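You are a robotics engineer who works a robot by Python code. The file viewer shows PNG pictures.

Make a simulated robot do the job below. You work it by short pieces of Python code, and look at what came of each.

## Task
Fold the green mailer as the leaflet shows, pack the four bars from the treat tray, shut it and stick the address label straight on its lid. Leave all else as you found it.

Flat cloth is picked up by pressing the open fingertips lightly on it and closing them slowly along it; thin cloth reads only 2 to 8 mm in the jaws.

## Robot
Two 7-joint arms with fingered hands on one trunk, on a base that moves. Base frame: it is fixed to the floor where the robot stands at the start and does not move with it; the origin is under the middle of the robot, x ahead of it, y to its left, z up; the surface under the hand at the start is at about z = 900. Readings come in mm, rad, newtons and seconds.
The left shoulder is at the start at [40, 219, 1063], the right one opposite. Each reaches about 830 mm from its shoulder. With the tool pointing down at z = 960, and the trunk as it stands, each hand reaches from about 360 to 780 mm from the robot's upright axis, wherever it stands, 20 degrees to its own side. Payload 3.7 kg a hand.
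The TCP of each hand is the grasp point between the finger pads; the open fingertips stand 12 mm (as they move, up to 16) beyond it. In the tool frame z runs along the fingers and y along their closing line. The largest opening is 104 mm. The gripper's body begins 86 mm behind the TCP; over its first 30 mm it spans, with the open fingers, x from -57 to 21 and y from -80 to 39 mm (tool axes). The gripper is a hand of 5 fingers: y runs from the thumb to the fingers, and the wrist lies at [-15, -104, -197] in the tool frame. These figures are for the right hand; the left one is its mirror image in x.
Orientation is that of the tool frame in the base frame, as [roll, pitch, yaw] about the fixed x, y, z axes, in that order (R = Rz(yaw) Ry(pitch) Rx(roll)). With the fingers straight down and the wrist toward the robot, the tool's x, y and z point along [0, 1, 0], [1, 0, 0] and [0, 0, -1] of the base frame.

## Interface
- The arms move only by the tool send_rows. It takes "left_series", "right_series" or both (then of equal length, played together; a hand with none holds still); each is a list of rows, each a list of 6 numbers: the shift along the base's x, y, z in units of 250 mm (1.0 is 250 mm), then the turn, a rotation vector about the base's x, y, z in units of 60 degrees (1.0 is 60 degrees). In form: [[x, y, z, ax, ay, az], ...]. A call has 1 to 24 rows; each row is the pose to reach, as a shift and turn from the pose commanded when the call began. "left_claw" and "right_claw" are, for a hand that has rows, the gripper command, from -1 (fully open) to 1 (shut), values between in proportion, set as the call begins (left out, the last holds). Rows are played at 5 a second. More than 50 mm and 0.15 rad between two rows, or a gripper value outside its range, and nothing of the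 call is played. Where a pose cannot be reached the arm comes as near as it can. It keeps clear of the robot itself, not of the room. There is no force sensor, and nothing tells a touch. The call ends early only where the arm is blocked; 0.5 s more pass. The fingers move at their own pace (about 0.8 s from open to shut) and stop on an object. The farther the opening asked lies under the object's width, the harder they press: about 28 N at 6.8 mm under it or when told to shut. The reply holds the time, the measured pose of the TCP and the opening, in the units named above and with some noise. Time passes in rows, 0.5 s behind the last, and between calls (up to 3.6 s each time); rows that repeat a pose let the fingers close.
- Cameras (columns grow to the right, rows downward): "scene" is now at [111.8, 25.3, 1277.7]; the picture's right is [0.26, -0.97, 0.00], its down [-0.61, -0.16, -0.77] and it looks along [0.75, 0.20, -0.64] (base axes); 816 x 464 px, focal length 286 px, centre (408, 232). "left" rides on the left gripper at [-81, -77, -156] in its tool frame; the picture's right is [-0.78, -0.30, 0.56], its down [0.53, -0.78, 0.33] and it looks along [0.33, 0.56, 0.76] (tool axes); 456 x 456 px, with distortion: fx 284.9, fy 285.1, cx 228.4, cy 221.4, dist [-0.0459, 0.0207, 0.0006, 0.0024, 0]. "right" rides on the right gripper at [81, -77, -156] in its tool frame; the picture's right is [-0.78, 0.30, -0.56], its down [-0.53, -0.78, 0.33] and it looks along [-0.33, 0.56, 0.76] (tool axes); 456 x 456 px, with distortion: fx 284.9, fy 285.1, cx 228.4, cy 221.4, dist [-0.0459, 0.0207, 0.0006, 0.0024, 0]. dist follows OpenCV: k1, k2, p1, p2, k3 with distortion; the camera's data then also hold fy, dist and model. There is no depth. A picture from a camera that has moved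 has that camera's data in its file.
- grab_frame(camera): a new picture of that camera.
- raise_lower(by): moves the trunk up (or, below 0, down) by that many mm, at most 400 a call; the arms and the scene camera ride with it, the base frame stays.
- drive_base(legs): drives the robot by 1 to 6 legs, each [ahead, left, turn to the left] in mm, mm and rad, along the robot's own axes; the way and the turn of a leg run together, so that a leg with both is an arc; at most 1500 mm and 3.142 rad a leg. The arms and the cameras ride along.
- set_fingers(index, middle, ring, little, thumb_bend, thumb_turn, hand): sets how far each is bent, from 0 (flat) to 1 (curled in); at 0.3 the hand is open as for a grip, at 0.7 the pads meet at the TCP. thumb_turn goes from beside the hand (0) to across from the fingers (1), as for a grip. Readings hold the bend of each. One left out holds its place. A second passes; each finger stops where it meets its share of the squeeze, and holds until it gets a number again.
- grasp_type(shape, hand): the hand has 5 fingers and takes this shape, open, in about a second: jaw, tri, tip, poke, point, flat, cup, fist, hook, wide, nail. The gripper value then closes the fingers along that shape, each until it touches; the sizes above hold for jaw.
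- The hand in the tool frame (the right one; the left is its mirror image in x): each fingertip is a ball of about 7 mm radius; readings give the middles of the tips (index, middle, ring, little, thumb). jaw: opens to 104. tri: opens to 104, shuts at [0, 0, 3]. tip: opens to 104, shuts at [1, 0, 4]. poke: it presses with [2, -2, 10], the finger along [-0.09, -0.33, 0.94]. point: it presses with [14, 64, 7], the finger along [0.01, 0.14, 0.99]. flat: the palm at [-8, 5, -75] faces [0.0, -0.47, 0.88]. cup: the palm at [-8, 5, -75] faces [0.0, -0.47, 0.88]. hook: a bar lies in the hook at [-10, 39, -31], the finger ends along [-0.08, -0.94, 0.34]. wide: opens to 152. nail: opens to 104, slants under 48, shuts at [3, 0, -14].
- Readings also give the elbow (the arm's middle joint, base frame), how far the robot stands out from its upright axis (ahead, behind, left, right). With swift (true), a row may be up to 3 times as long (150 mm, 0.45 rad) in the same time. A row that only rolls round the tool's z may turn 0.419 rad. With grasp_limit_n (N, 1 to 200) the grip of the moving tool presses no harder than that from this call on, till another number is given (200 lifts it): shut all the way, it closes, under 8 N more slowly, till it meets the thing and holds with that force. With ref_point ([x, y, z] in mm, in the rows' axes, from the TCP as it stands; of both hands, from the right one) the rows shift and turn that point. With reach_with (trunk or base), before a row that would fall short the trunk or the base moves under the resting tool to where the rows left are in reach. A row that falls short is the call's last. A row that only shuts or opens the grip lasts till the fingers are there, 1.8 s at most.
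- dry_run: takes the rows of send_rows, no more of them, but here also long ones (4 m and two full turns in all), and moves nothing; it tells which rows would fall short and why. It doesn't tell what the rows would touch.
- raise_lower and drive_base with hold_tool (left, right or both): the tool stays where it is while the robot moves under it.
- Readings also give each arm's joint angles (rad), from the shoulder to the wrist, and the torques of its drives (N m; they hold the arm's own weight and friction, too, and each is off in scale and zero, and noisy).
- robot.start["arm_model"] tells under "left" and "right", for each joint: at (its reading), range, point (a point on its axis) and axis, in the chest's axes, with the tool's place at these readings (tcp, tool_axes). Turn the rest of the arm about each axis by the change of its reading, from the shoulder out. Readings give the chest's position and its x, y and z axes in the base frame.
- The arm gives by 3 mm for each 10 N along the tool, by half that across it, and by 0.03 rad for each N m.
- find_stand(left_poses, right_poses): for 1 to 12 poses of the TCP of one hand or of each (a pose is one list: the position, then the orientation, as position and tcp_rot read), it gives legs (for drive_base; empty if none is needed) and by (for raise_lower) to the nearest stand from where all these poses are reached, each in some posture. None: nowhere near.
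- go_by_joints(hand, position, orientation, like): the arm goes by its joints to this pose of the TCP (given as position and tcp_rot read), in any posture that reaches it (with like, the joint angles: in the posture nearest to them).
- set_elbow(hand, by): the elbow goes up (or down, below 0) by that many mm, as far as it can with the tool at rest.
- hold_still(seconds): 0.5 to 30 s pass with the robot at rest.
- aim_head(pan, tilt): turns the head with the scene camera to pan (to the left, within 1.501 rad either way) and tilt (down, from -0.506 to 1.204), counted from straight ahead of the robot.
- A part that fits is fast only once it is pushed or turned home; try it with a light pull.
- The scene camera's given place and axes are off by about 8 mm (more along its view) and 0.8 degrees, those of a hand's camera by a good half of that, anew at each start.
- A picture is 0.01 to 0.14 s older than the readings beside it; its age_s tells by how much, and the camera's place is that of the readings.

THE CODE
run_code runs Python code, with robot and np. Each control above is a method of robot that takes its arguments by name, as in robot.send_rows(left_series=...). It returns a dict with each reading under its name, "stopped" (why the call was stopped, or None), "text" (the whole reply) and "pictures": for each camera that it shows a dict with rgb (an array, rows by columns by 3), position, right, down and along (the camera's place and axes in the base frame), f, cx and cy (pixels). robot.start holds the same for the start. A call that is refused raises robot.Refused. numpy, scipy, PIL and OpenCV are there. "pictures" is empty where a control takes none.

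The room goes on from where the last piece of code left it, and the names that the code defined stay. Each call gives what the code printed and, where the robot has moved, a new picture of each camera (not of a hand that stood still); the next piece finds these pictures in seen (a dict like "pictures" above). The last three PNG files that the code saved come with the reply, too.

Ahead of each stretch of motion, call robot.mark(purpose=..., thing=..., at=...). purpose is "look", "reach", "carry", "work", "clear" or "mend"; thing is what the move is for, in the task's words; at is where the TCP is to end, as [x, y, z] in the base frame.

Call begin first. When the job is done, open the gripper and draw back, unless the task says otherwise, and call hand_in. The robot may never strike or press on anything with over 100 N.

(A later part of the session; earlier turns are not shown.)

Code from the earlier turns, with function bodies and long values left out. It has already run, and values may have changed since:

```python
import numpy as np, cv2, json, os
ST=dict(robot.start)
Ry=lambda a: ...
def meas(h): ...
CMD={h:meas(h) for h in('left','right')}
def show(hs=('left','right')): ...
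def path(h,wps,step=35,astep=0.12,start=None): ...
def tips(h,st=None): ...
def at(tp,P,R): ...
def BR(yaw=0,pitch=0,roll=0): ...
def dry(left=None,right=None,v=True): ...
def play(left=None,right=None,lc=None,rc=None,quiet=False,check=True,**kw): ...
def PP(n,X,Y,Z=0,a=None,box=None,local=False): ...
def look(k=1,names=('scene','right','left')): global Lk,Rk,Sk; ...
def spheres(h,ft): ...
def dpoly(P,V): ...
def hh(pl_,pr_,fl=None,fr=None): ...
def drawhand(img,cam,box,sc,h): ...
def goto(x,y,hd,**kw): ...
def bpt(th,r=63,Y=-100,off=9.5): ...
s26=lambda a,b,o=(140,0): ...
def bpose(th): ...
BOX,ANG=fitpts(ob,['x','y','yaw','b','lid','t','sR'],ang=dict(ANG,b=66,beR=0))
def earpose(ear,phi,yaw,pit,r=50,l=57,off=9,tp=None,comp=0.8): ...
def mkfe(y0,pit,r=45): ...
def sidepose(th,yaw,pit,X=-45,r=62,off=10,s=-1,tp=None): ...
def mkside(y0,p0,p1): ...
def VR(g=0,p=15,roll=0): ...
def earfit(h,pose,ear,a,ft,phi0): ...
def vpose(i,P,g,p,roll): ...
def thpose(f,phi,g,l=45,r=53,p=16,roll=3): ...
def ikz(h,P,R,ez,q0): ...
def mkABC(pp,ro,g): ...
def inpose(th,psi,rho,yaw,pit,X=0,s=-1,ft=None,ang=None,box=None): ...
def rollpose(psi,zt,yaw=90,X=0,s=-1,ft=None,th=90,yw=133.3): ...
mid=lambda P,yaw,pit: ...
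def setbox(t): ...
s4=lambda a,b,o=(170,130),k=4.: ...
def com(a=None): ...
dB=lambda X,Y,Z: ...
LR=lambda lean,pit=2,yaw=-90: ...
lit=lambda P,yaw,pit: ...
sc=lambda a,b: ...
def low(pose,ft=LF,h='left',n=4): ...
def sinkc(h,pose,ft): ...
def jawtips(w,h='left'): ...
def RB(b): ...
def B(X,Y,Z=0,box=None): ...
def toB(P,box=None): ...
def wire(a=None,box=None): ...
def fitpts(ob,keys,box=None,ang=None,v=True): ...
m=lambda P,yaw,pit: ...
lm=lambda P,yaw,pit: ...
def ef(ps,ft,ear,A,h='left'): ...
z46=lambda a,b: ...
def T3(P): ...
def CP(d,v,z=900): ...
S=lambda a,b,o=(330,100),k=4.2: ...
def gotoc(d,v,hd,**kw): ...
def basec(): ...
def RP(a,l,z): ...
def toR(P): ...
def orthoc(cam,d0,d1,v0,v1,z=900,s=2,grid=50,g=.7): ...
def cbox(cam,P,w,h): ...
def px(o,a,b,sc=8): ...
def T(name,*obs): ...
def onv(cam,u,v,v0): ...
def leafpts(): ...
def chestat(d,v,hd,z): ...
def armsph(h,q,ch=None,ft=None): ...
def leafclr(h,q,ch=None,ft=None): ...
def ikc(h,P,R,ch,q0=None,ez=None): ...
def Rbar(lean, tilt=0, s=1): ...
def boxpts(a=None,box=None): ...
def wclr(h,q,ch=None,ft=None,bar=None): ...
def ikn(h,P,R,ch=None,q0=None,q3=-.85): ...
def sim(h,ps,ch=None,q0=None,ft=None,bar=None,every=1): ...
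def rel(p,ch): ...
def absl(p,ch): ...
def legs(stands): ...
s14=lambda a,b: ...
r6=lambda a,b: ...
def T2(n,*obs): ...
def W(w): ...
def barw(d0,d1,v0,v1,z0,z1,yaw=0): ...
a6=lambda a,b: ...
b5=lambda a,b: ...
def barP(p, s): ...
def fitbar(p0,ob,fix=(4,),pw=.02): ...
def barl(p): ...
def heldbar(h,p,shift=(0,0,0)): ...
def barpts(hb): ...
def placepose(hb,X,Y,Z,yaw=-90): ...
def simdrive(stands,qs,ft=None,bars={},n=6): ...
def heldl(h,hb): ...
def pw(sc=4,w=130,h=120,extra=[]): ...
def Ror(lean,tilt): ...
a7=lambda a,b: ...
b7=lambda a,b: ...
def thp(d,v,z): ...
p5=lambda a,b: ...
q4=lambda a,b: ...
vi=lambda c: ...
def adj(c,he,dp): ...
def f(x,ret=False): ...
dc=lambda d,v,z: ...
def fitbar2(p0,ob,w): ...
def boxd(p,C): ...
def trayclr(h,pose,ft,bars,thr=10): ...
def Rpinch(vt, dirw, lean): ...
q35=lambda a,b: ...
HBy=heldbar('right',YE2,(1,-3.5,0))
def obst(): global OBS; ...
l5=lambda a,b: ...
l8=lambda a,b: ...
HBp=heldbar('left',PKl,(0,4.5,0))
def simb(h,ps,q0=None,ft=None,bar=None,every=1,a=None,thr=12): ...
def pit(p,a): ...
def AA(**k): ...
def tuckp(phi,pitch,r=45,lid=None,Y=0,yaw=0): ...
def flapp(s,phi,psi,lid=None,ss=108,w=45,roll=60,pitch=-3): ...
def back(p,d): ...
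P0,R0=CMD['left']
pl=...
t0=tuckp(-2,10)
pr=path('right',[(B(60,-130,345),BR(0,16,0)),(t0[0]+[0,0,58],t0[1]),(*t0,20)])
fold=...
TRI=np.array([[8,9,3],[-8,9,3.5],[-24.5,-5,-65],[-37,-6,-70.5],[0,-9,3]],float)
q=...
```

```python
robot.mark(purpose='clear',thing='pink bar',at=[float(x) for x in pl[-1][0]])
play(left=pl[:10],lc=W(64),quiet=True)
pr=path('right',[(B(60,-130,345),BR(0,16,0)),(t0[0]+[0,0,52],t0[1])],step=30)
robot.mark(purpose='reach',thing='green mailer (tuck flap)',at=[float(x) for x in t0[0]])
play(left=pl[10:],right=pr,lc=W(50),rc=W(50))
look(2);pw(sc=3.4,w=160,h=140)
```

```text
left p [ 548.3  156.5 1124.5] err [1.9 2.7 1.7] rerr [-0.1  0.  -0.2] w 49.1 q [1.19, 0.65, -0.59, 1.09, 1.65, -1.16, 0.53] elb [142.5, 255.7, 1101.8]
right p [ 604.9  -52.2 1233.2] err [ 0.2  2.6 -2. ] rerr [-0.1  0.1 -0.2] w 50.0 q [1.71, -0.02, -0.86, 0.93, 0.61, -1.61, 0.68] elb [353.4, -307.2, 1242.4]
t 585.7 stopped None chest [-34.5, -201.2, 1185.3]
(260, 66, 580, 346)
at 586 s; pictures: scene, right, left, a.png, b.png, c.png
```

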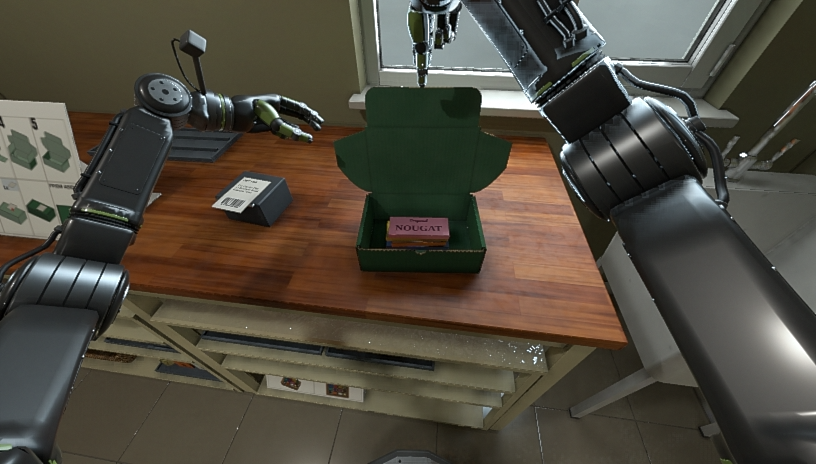

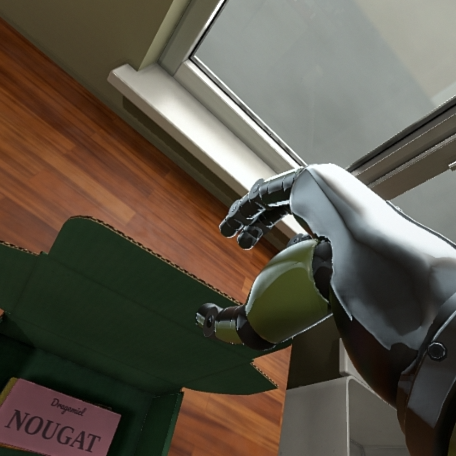

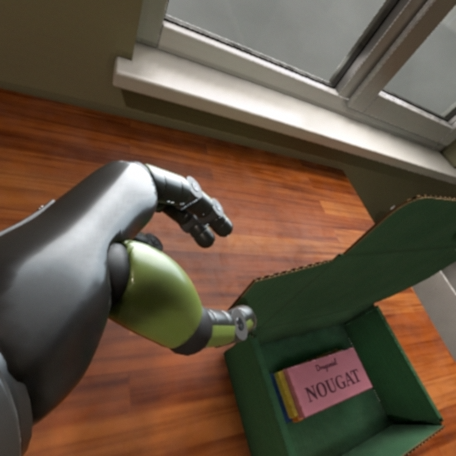

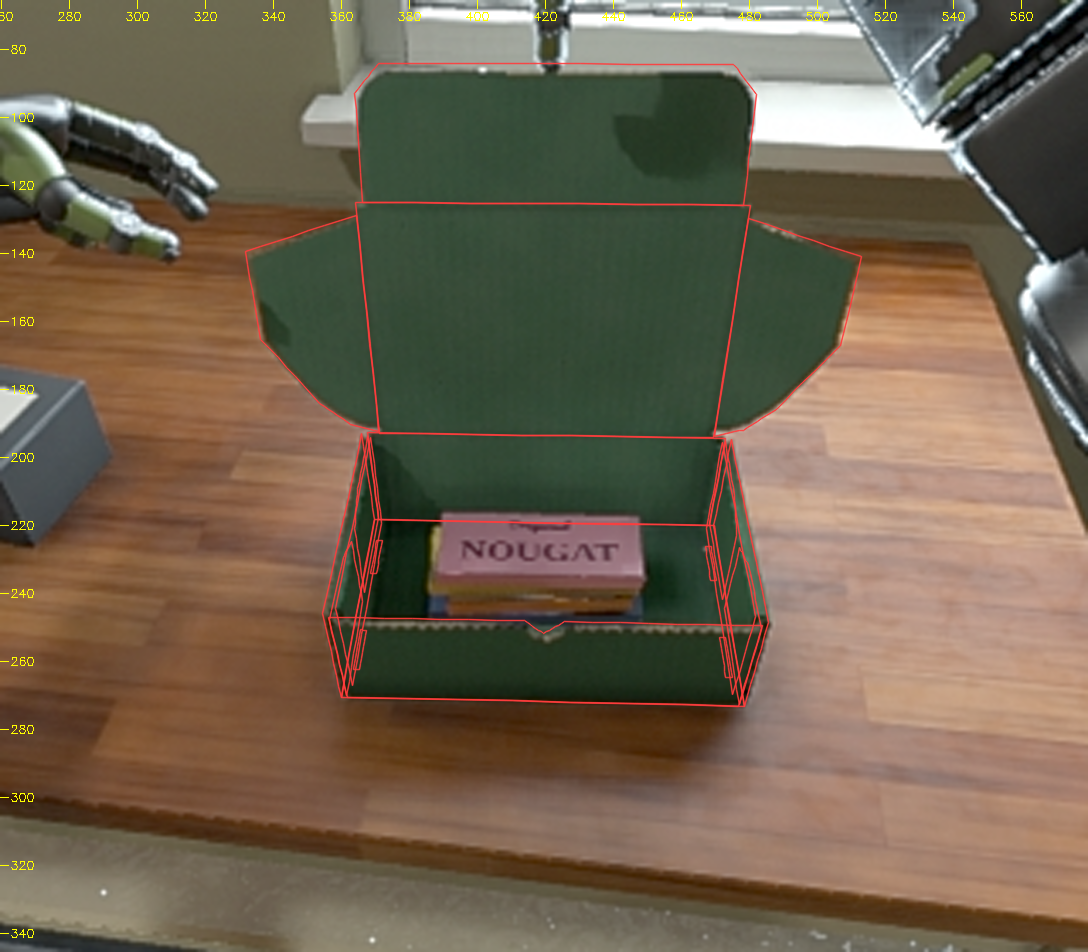

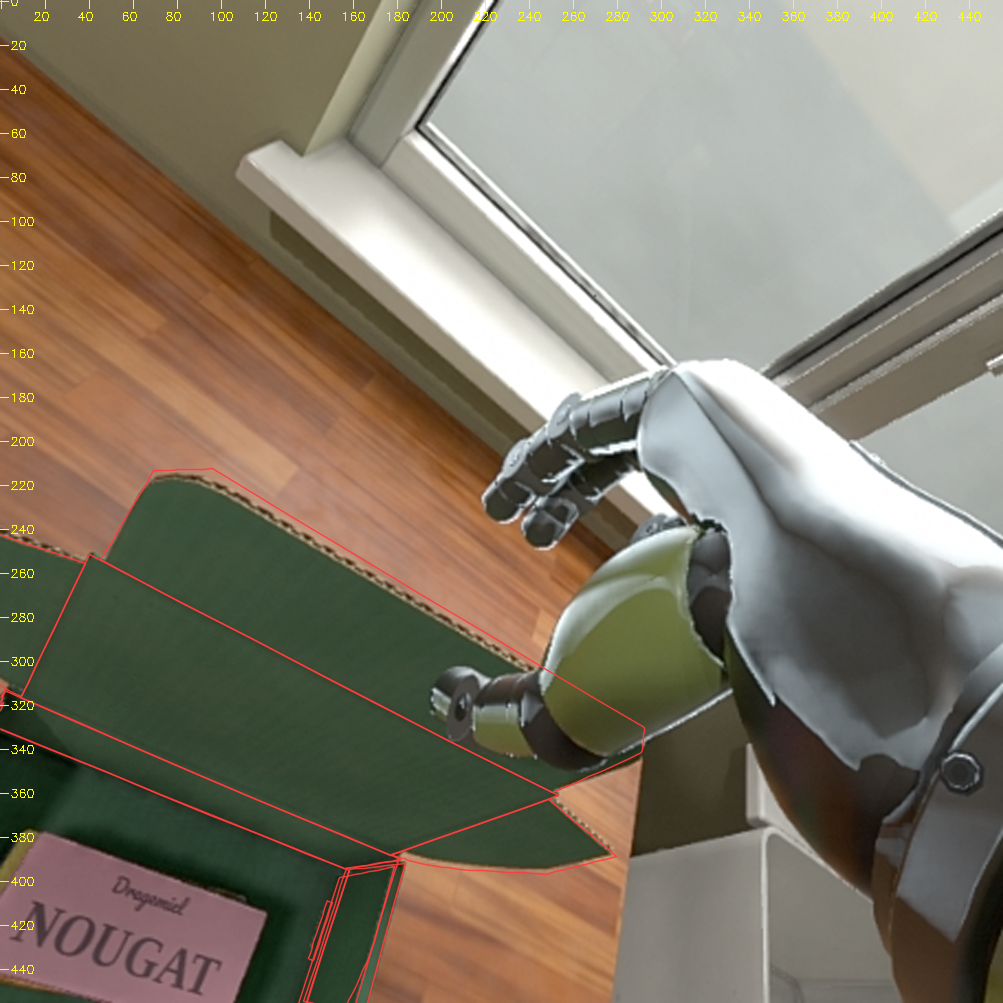

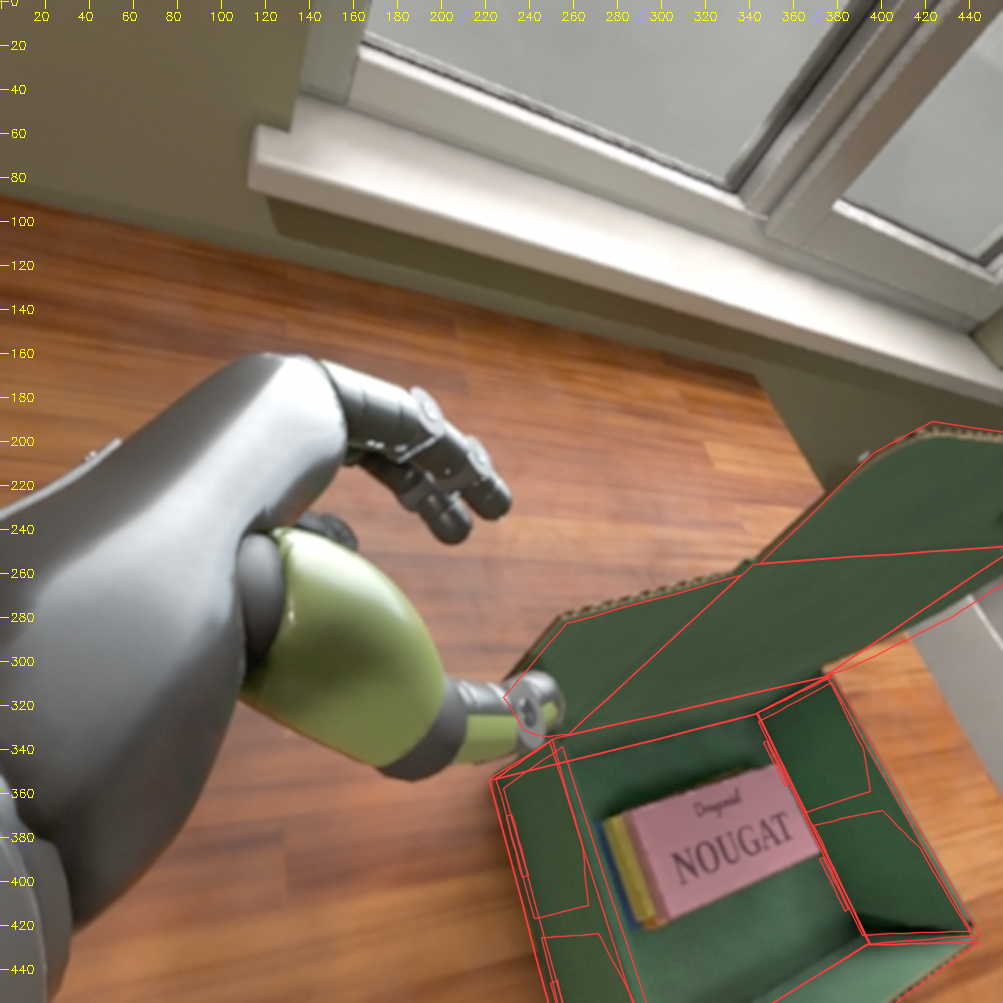

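```python
t0=tuckp(-2,10,r=44)
play(right=path('right',[(*t0,18)]),quiet=True)
play(right=[t0]*5,rc=1,grasp_limit_n=13);print(ST['right_fingertips'],ST['right_bend'])
phs=np.linspace(-2,102,16)[1:];pts_=np.interp(phs,[-2,30,70,102],[10,38,66,86])
fold=[tuckp(ph,pt,r=44) for ph,pt in zip(phs,pts_)]
robot.mark(purpose='work',thing='green mailer (tuck flap)',at=[float(x) for x in fold[-1][0]])
play(right=fold[:7]);print(ST['right_fingertips'],phs[6])
ANG['t']=float(phs[6]);look(1);pw(sc=3.4,w=160,h=140)
```

```text
right p [ 605.1  -54.6 1182.1] err [ 0.5  0.2 -0.1] rerr [-0.1  0.3 -0.2] w 0.0 q [1.58, 0.04, -0.89, 1.08, 0.57, -1.61, 0.74] elb [362.1, -323.3, 1200.8]
t 589.7 stopped None chest [-34.5, -200.9, 1185.3]
[[8.6, 4.4, 5.2], [-9.9, 6.0, 3.0], [-24.8, -6.8, -62.9], [-35.6, -6.8, -69.0], [-0.5, -8.6, 2.2]] [0.68, 0.71, 1.0, 1.0, 0.69, 1.0]
right p [ 566.8  -62.8 1175.3] err [-2.3  0.4  4.3] rerr [0.4 0.  0.2] w 0.0 q [1.32, 0.29, -1.14, 1.8, -0.07, -1.47, 1.18] elb [363.5, -400.8, 1112.7]
t 591.6 stopped None chest [-36.9, -200.7, 1184.5]
[[8.4, 3.9, 5.2], [-8.6, 4.6, 3.0], [-25.0, -5.0, -64.9], [-37.1, -4.7, -70.9], [0.9, -9.0, 2.1]] 46.53333333333333
(259, 65, 579, 345)
at 592 s; pictures: scene, right, a.png, b.png, c.png
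```

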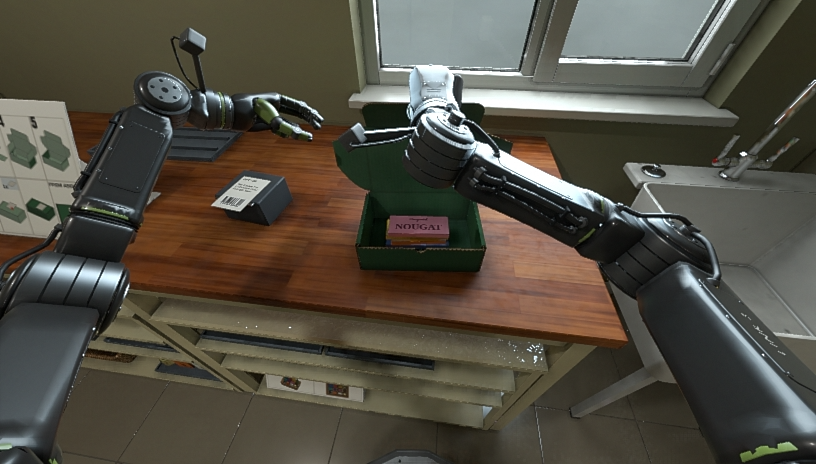

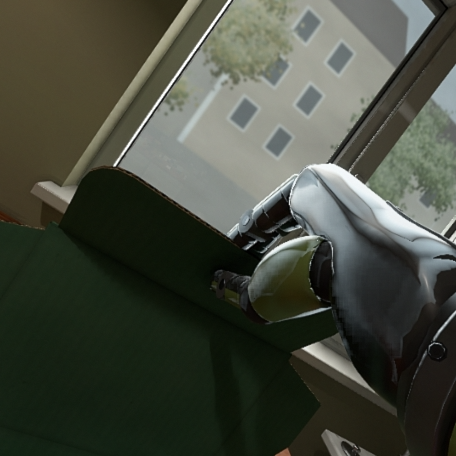

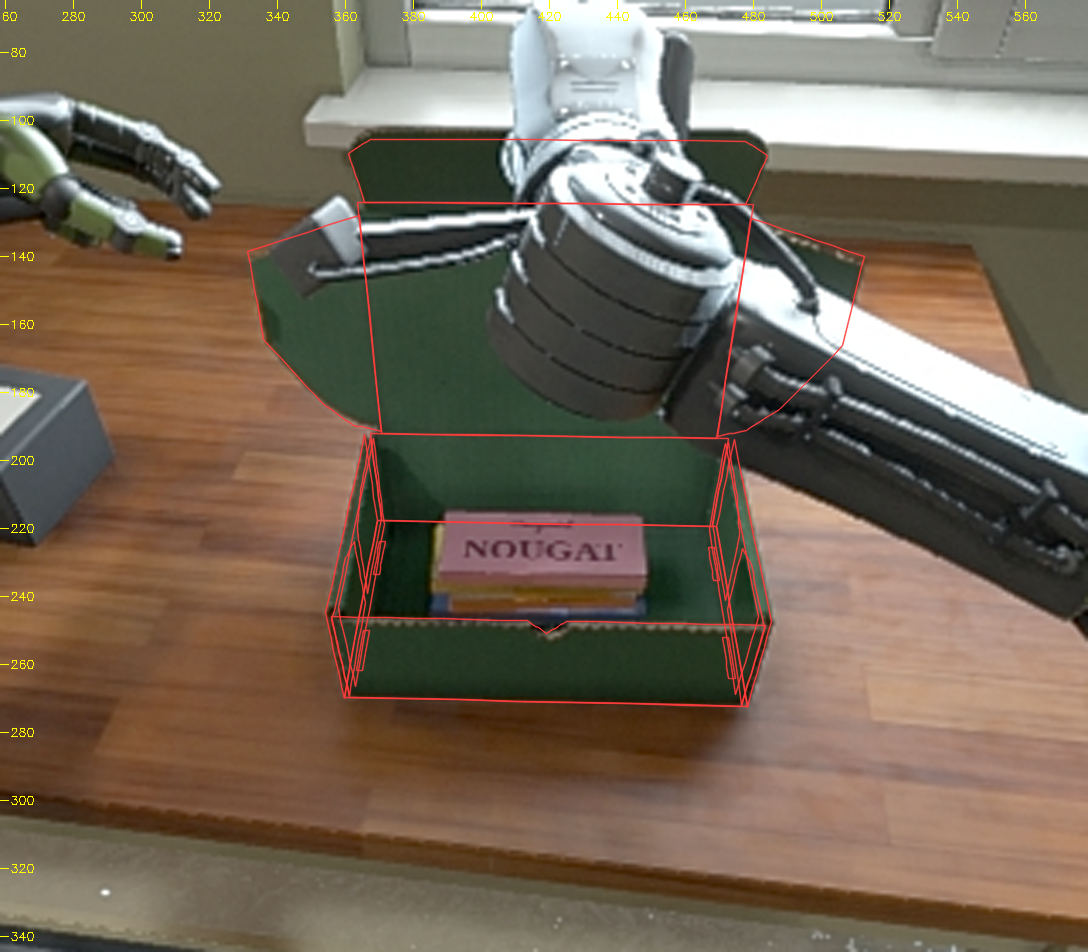

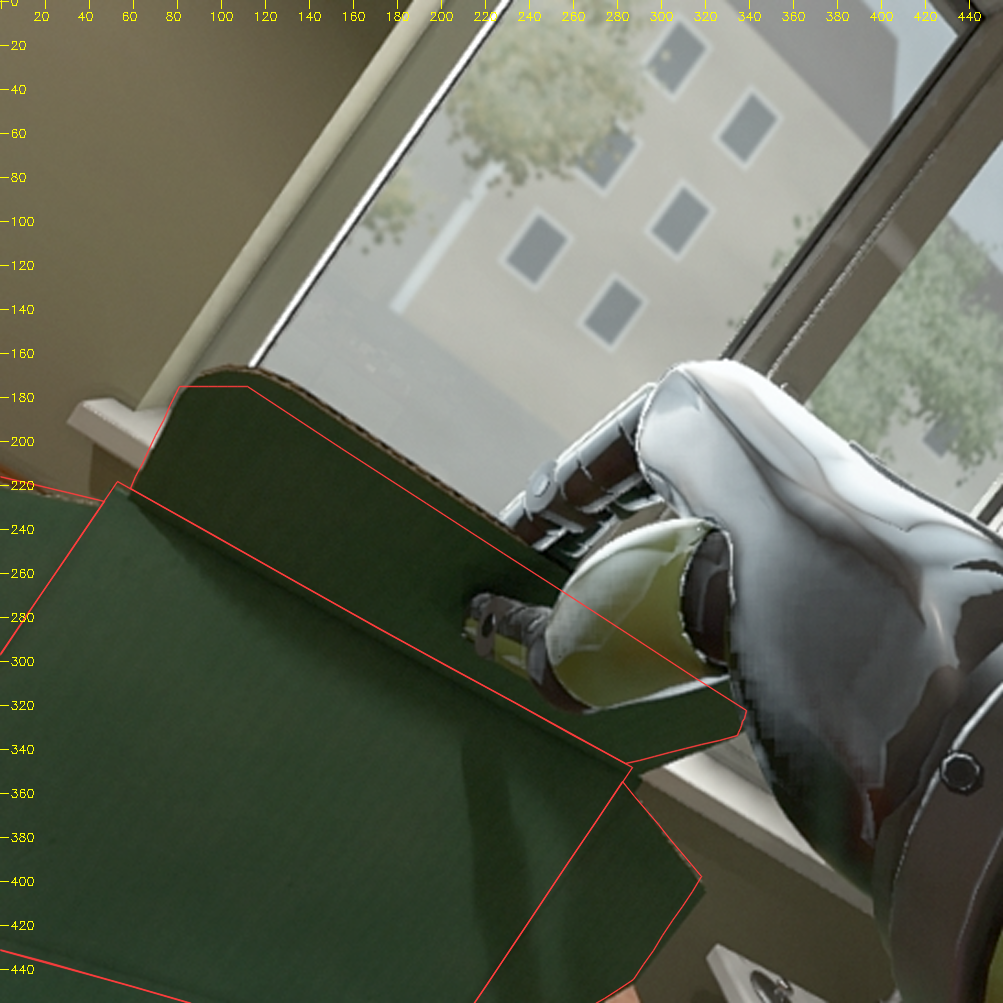

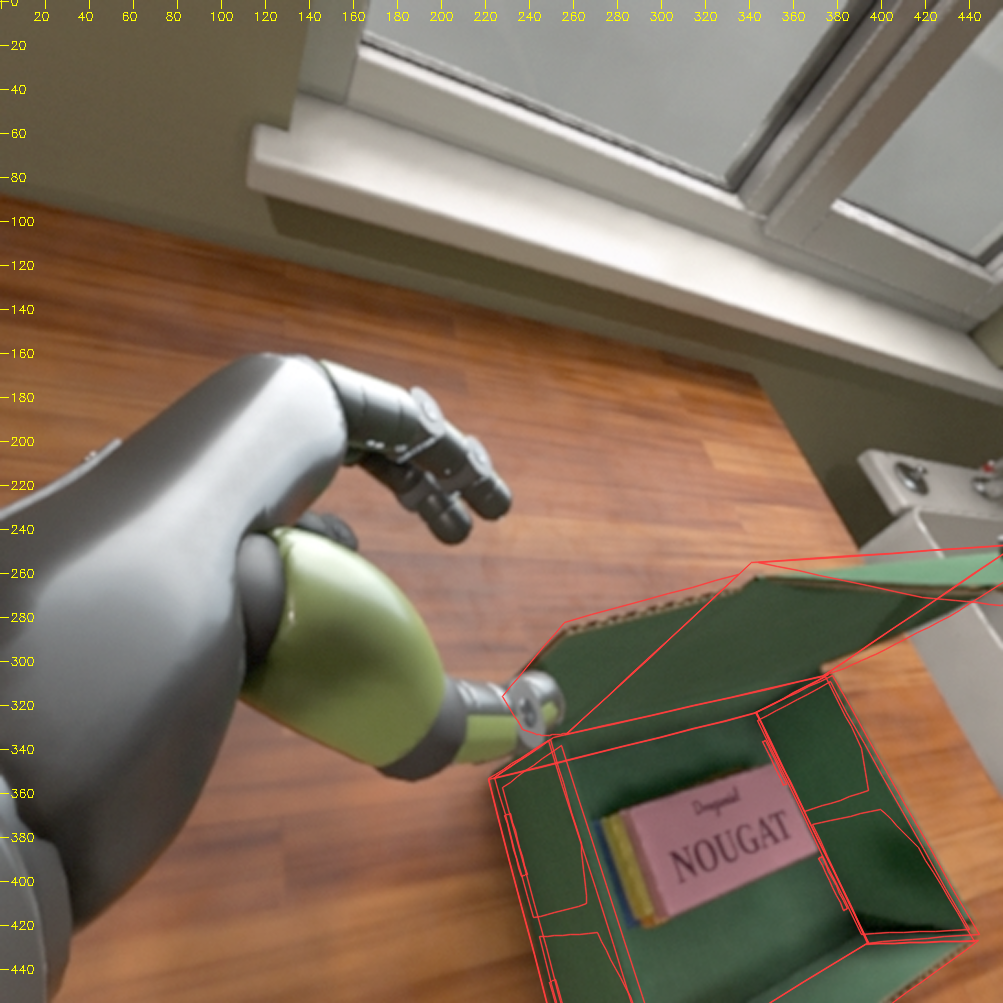

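```python
phs=np.linspace(phs[6],106,9)[1:];pts_=np.interp(phs,[-2,30,70,106],[10,38,66,88])
fold=[tuckp(ph,pt,r=44) for ph,pt in zip(phs,pts_)]
play(right=fold);print(ST['right_fingertips'])
ANG['t']=100.;look(1);pw(sc=3.4,w=160,h=140)
```

```text
right p [ 552.3  -66.7 1129.2] err [-1.7  0.   1.1] rerr [ 0.3 -0.5  0.4] w 0.0 q [1.09, 0.34, -1.47, 1.67, -1.1, -1.39, 1.73] elb [338.6, -421.0, 1042.6]
t 593.7 stopped None chest [-35.8, -200.3, 1184.6]
[[8.8, 5.7, 4.3], [-8.6, 4.6, 3.0], [-25.0, -5.0, -64.9], [-37.1, -4.7, -70.9], [-0.6, -7.6, 2.6]]
(259, 66, 579, 346)
at 594 s; pictures: scene, right, a.png, b.png, c.png
```

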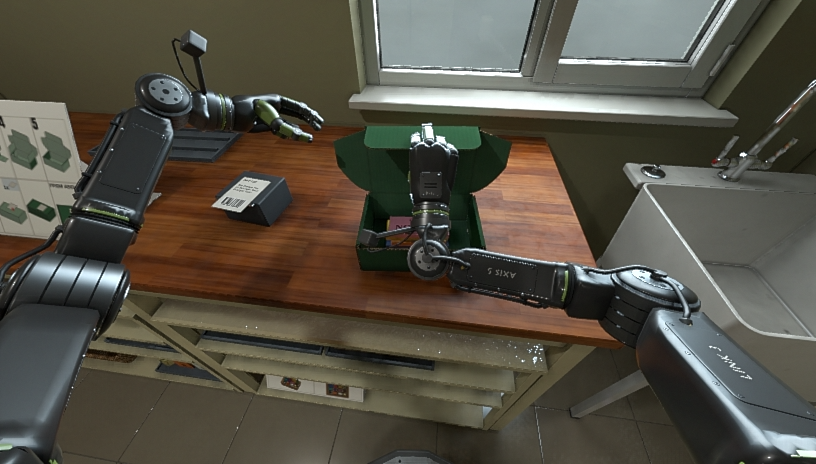

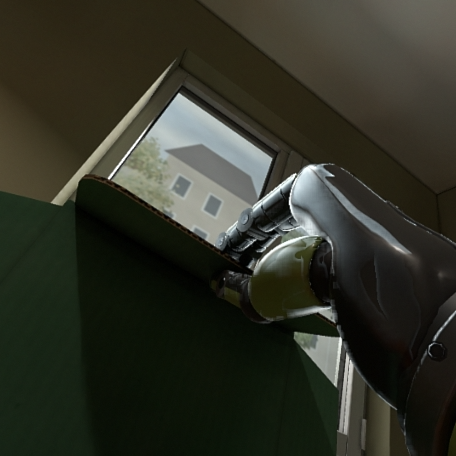

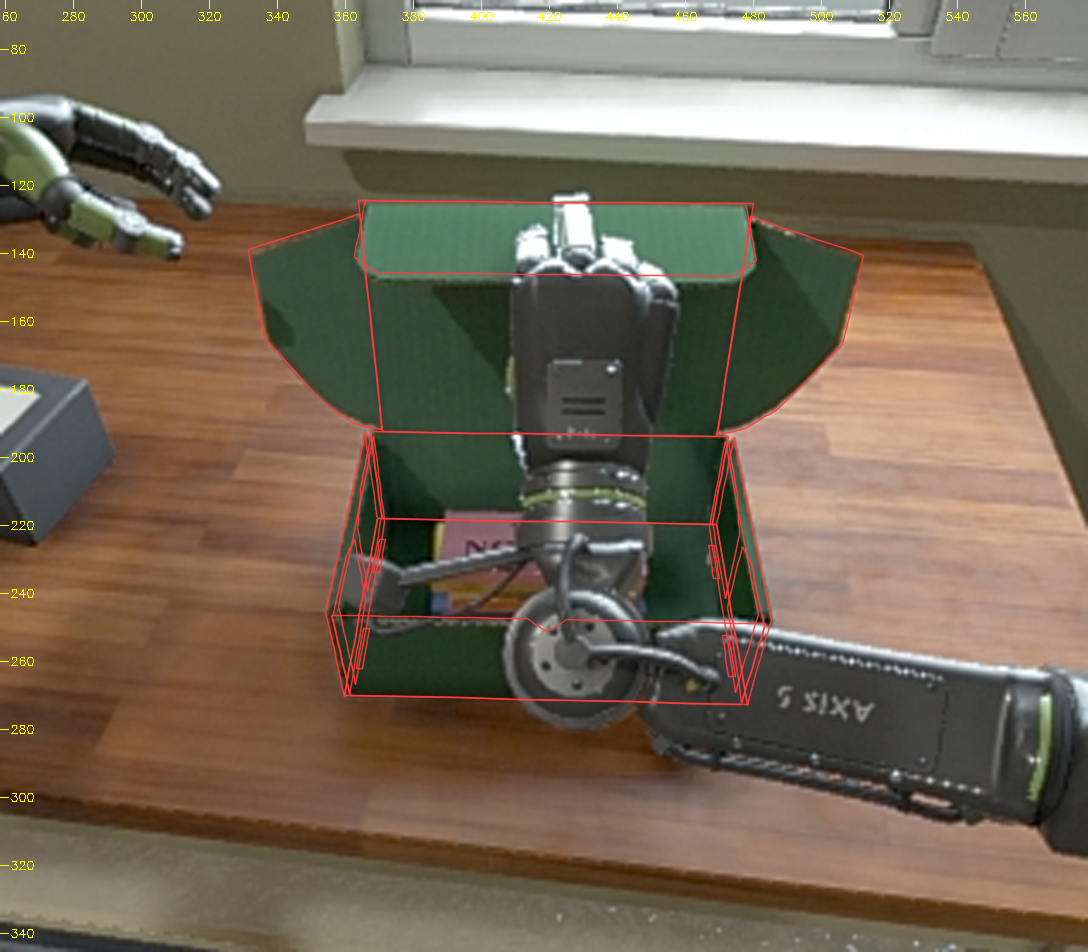

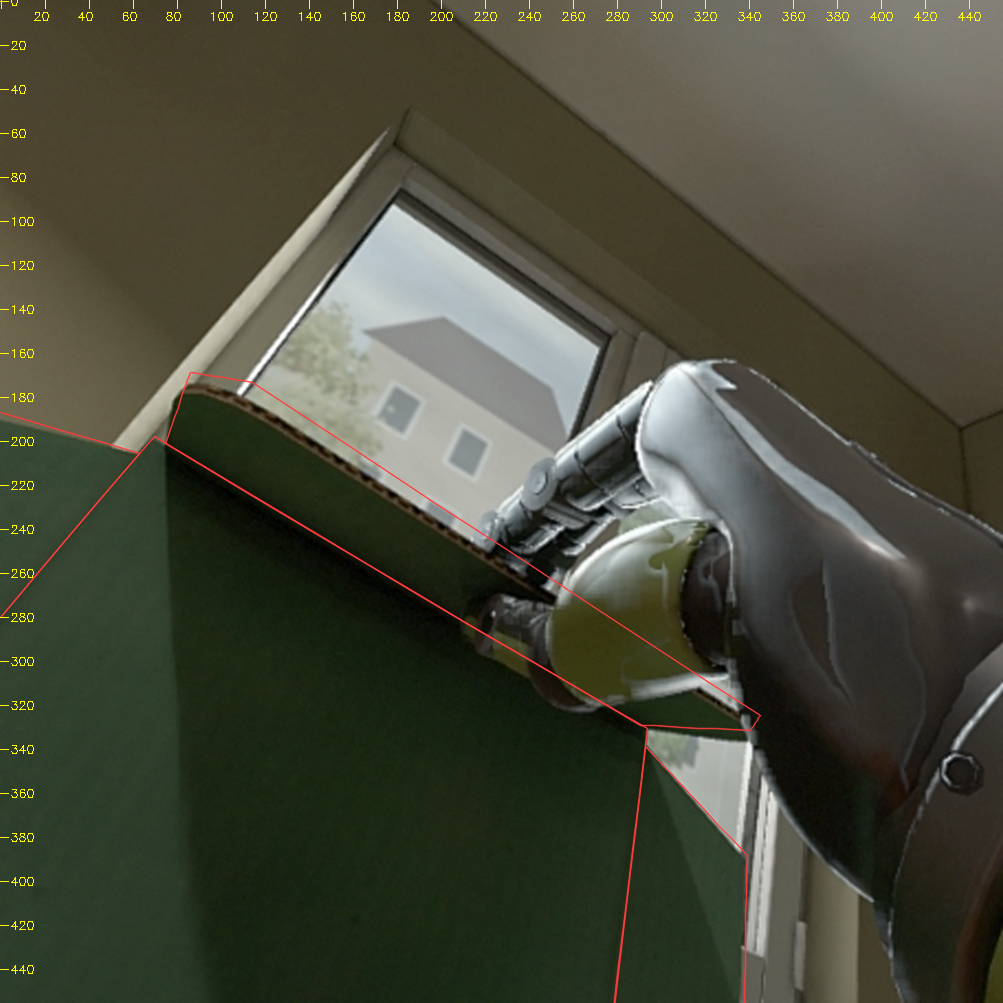

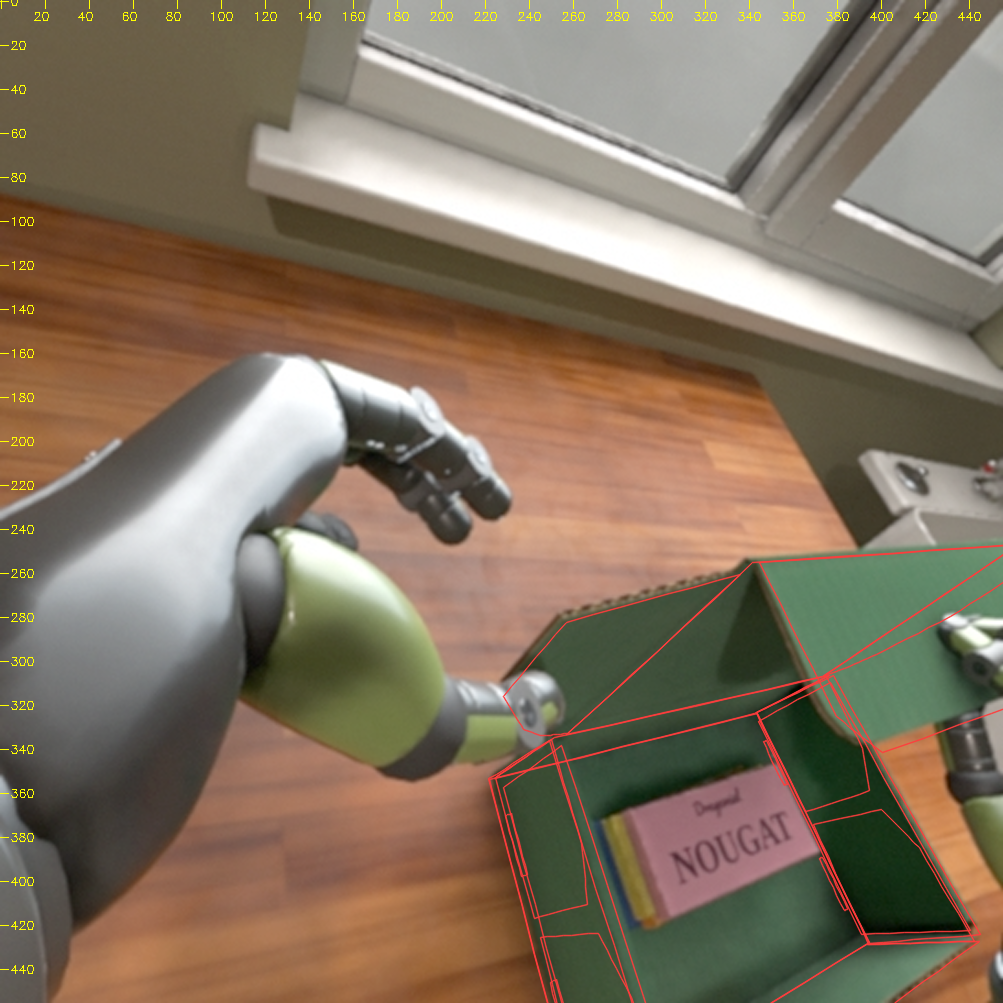

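```python
p1=tuckp(88,74,r=46);p2=tuckp(72,62,r=52);p3=back(tuckp(62,55,r=52),50)
pr=path('right',[p1,p2,(*p3,18),(B(-10,-130,290),BR(0,35,15)),(B(15,-225,240),BR(0,12,42)),(back(flapp(-1,0,0),72)[0]+dB(-15,-5,0),BR(0,0,57)),back(flapp(-1,0,0),62)],astep=.135,step=38)
simb('right',pr,every=2,ft=jawtips(45,'right'),a=AA(t=60),thr=15);print(dry(None,pr))
```

```text
[ 50.  -0. 233.] e0 m0.59(2) sw421 q5,6=-1.2,-1.0 elb [-293. -255.   56.]  | ring/t:-8 index/t:-8 middle/t:-7 little/t:-2 indexP/t:6 middleP/t:7 ringP/t:8
[ 48.   0. 249.] e0 m0.55(2) sw396 q5,6=-0.8,-1.1 elb [-277. -241.   69.]  | index/t:-1 little/t:1 middle/t:5 ring/t:5 indexP/t:5
[ 35.   0. 269.] e0 m0.53(2) sw380 q5,6=-0.5,-1.3 elb [-255. -234.   95.]  | index/t:13 middle/t:13 ring/t:14
[ 11.  -0. 293.] e0 m0.49(6) sw362 q5,6=-0.4,-1.5 elb [-237. -229.  122.]  | 
[  1. -65. 292.] e0 m0.37(4) sw328 q5,6=0.1,-1.6 elb [-238. -333.  172.]  | 
[ -10. -130.  290.] e0 m0.36(4) sw325 q5,6=0.6,-1.3 elb [-284. -430.  227.]  | 
[  -0. -168.  270.] e0 m0.48(4) sw357 q5,6=1.0,-1.1 elb [-328. -470.  238.]  | 
[  10. -206.  250.] e0 m0.68(4) sw403 q5,6=1.4,-0.9 elb [-353. -487.  240.]  | 
[  37. -226.  235.] e0 m0.95(4) sw461 q5,6=1.7,-0.9 elb [-339. -477.  233.]  | 
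[  80. -227.  224.] e0 m1.00(5) sw522 q5,6=1.9,-1.0 elb [-299. -444.  226.]  | 
[  94. -214.  219.] e0 m0.99(5) sw537 q5,6=1.9,-1.0 elb [-283. -428.  224.]  | 
every row is in reach
True
at 594 s; pictures: scene
```

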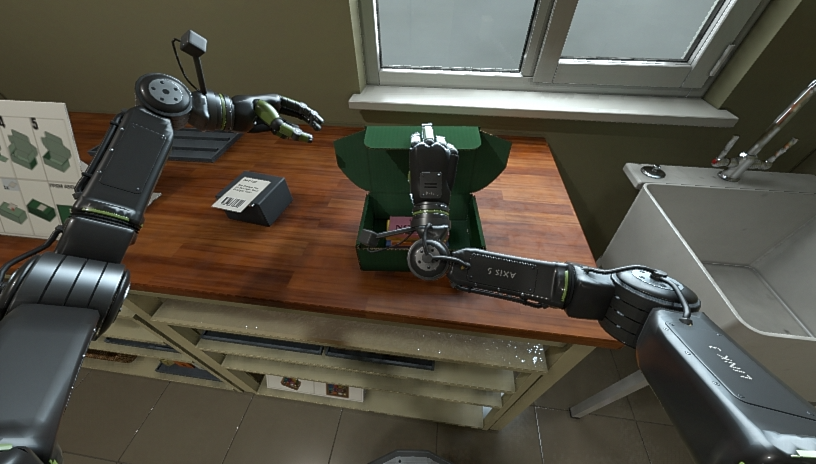

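```python
robot.mark(purpose='clear',thing='green mailer (tuck flap)',at=[float(x) for x in p3[0]])
play(right=pr[:4],rc=W(50),quiet=True);print(ST['right_grip_width'])
robot.mark(purpose='reach',thing='green mailer (side flaps)',at=[float(x) for x in flapp(-1,0,0)[0]])
play(right=pr[4:])
ANG['t']=56.;look(2);pw(sc=3.4,w=160,h=140)
```

```text
50.3
right p [ 645.6 -266.  1121.3] err [ 0.5 -1.1 -0.1] rerr [-0.   0.3  0.2] w 50.8 q [1.12, 0.68, -0.48, 1.13, 1.6, -1.2, 0.54] elb [331.9, -532.5, 1092.3]
t 598.6 stopped None chest [-34.1, -200.4, 1184.3]
(259, 66, 579, 346)
at 599 s; pictures: scene, right, a.png, b.png, c.png
```

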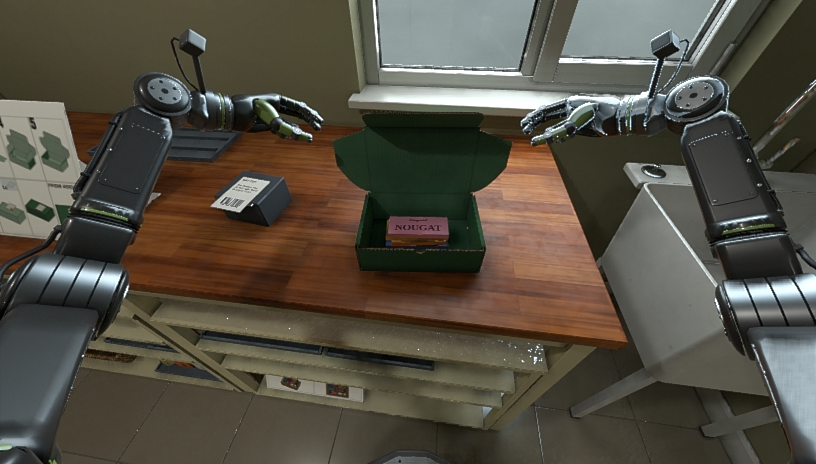

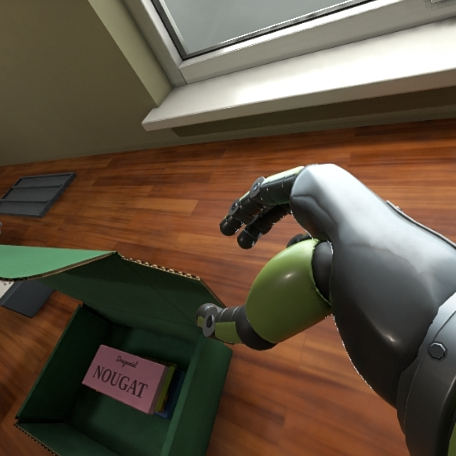

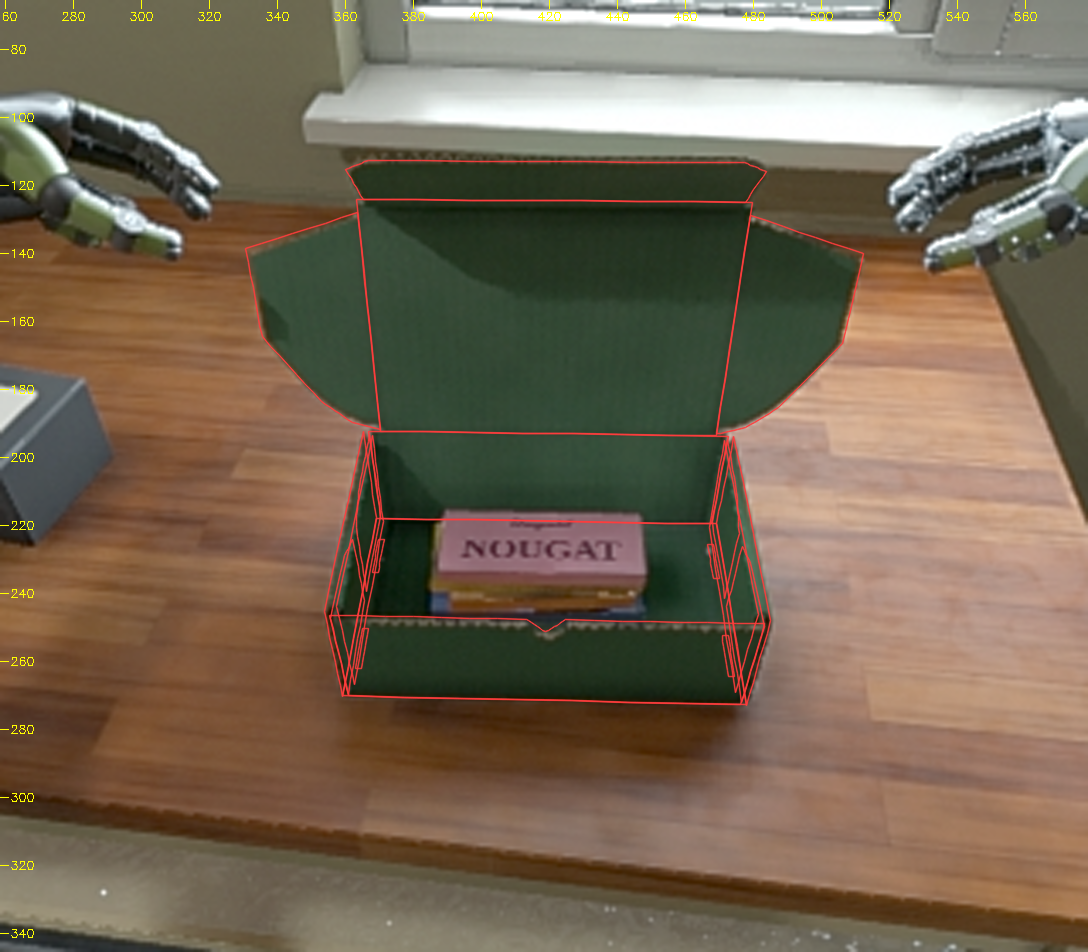

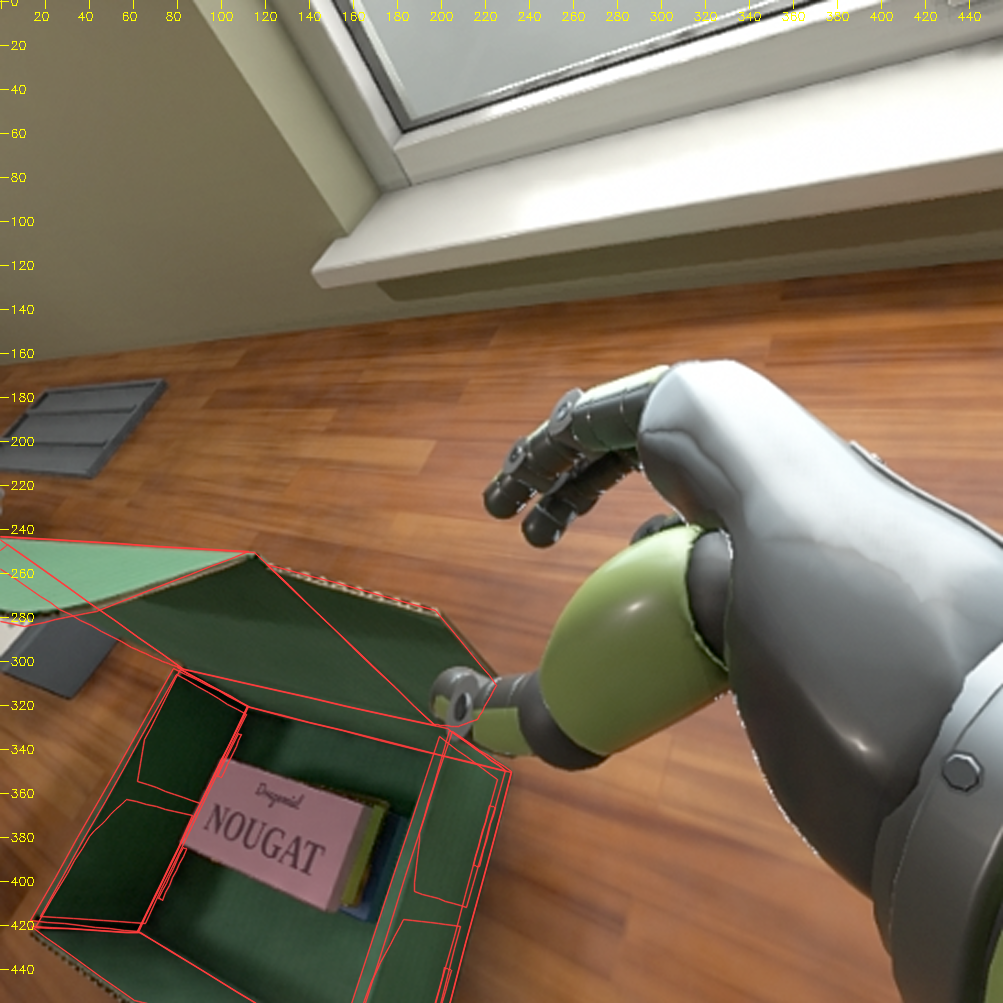

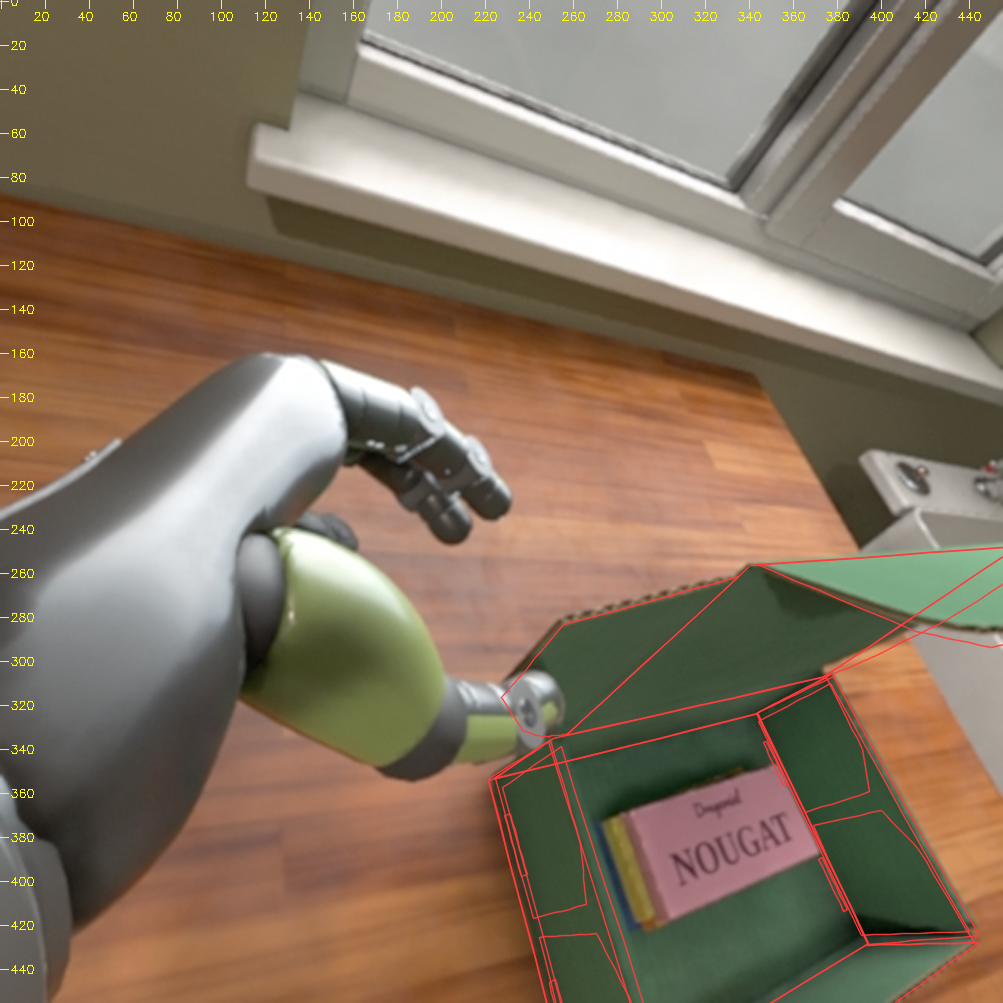

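```python
import inspect
look(3)
pw(sc=3.4,w=160,h=140)
show()
for h in ('left','right'):
    print(h,toB(meas(h)[0]).round(1),[toB(t).round().tolist() for t in tips(h)], ST[h+'_grip_width'])
```

```text
(259, 66, 579, 346)
left p [ 548.7  155.1 1124.8] err [2.3 1.3 2. ] rerr [ 0.   0.3 -0.2] w 49.1 q [1.19, 0.65, -0.59, 1.09, 1.65, -1.16, 0.53] elb [140.7, 259.3, 1104.4]
right p [ 645.6 -266.  1121.3] err [ 0.5 -1.1 -0.1] rerr [-0.   0.3  0.2] w 50.8 q [1.12, 0.68, -0.48, 1.13, 1.6, -1.2, 0.54] elb [331.9, -532.5, 1092.3]
t 598.6 stopped None chest [-34.1, -200.4, 1184.3]
left [ 97.  217.1 222.8] [[130.0, 209.0, 227.0], [129.0, 218.0, 212.0], [91.0, 278.0, 229.0], [89.0, 288.0, 222.0], [64.0, 215.0, 223.0]] 49.1
right [  94.6 -215.   219.3] [[127.0, -207.0, 224.0], [126.0, -216.0, 207.0], [88.0, -276.0, 226.0], [87.0, -287.0, 220.0], [61.0, -212.0, 220.0]] 50.8
at 599 s; pictures: a.png, b.png, c.png
```

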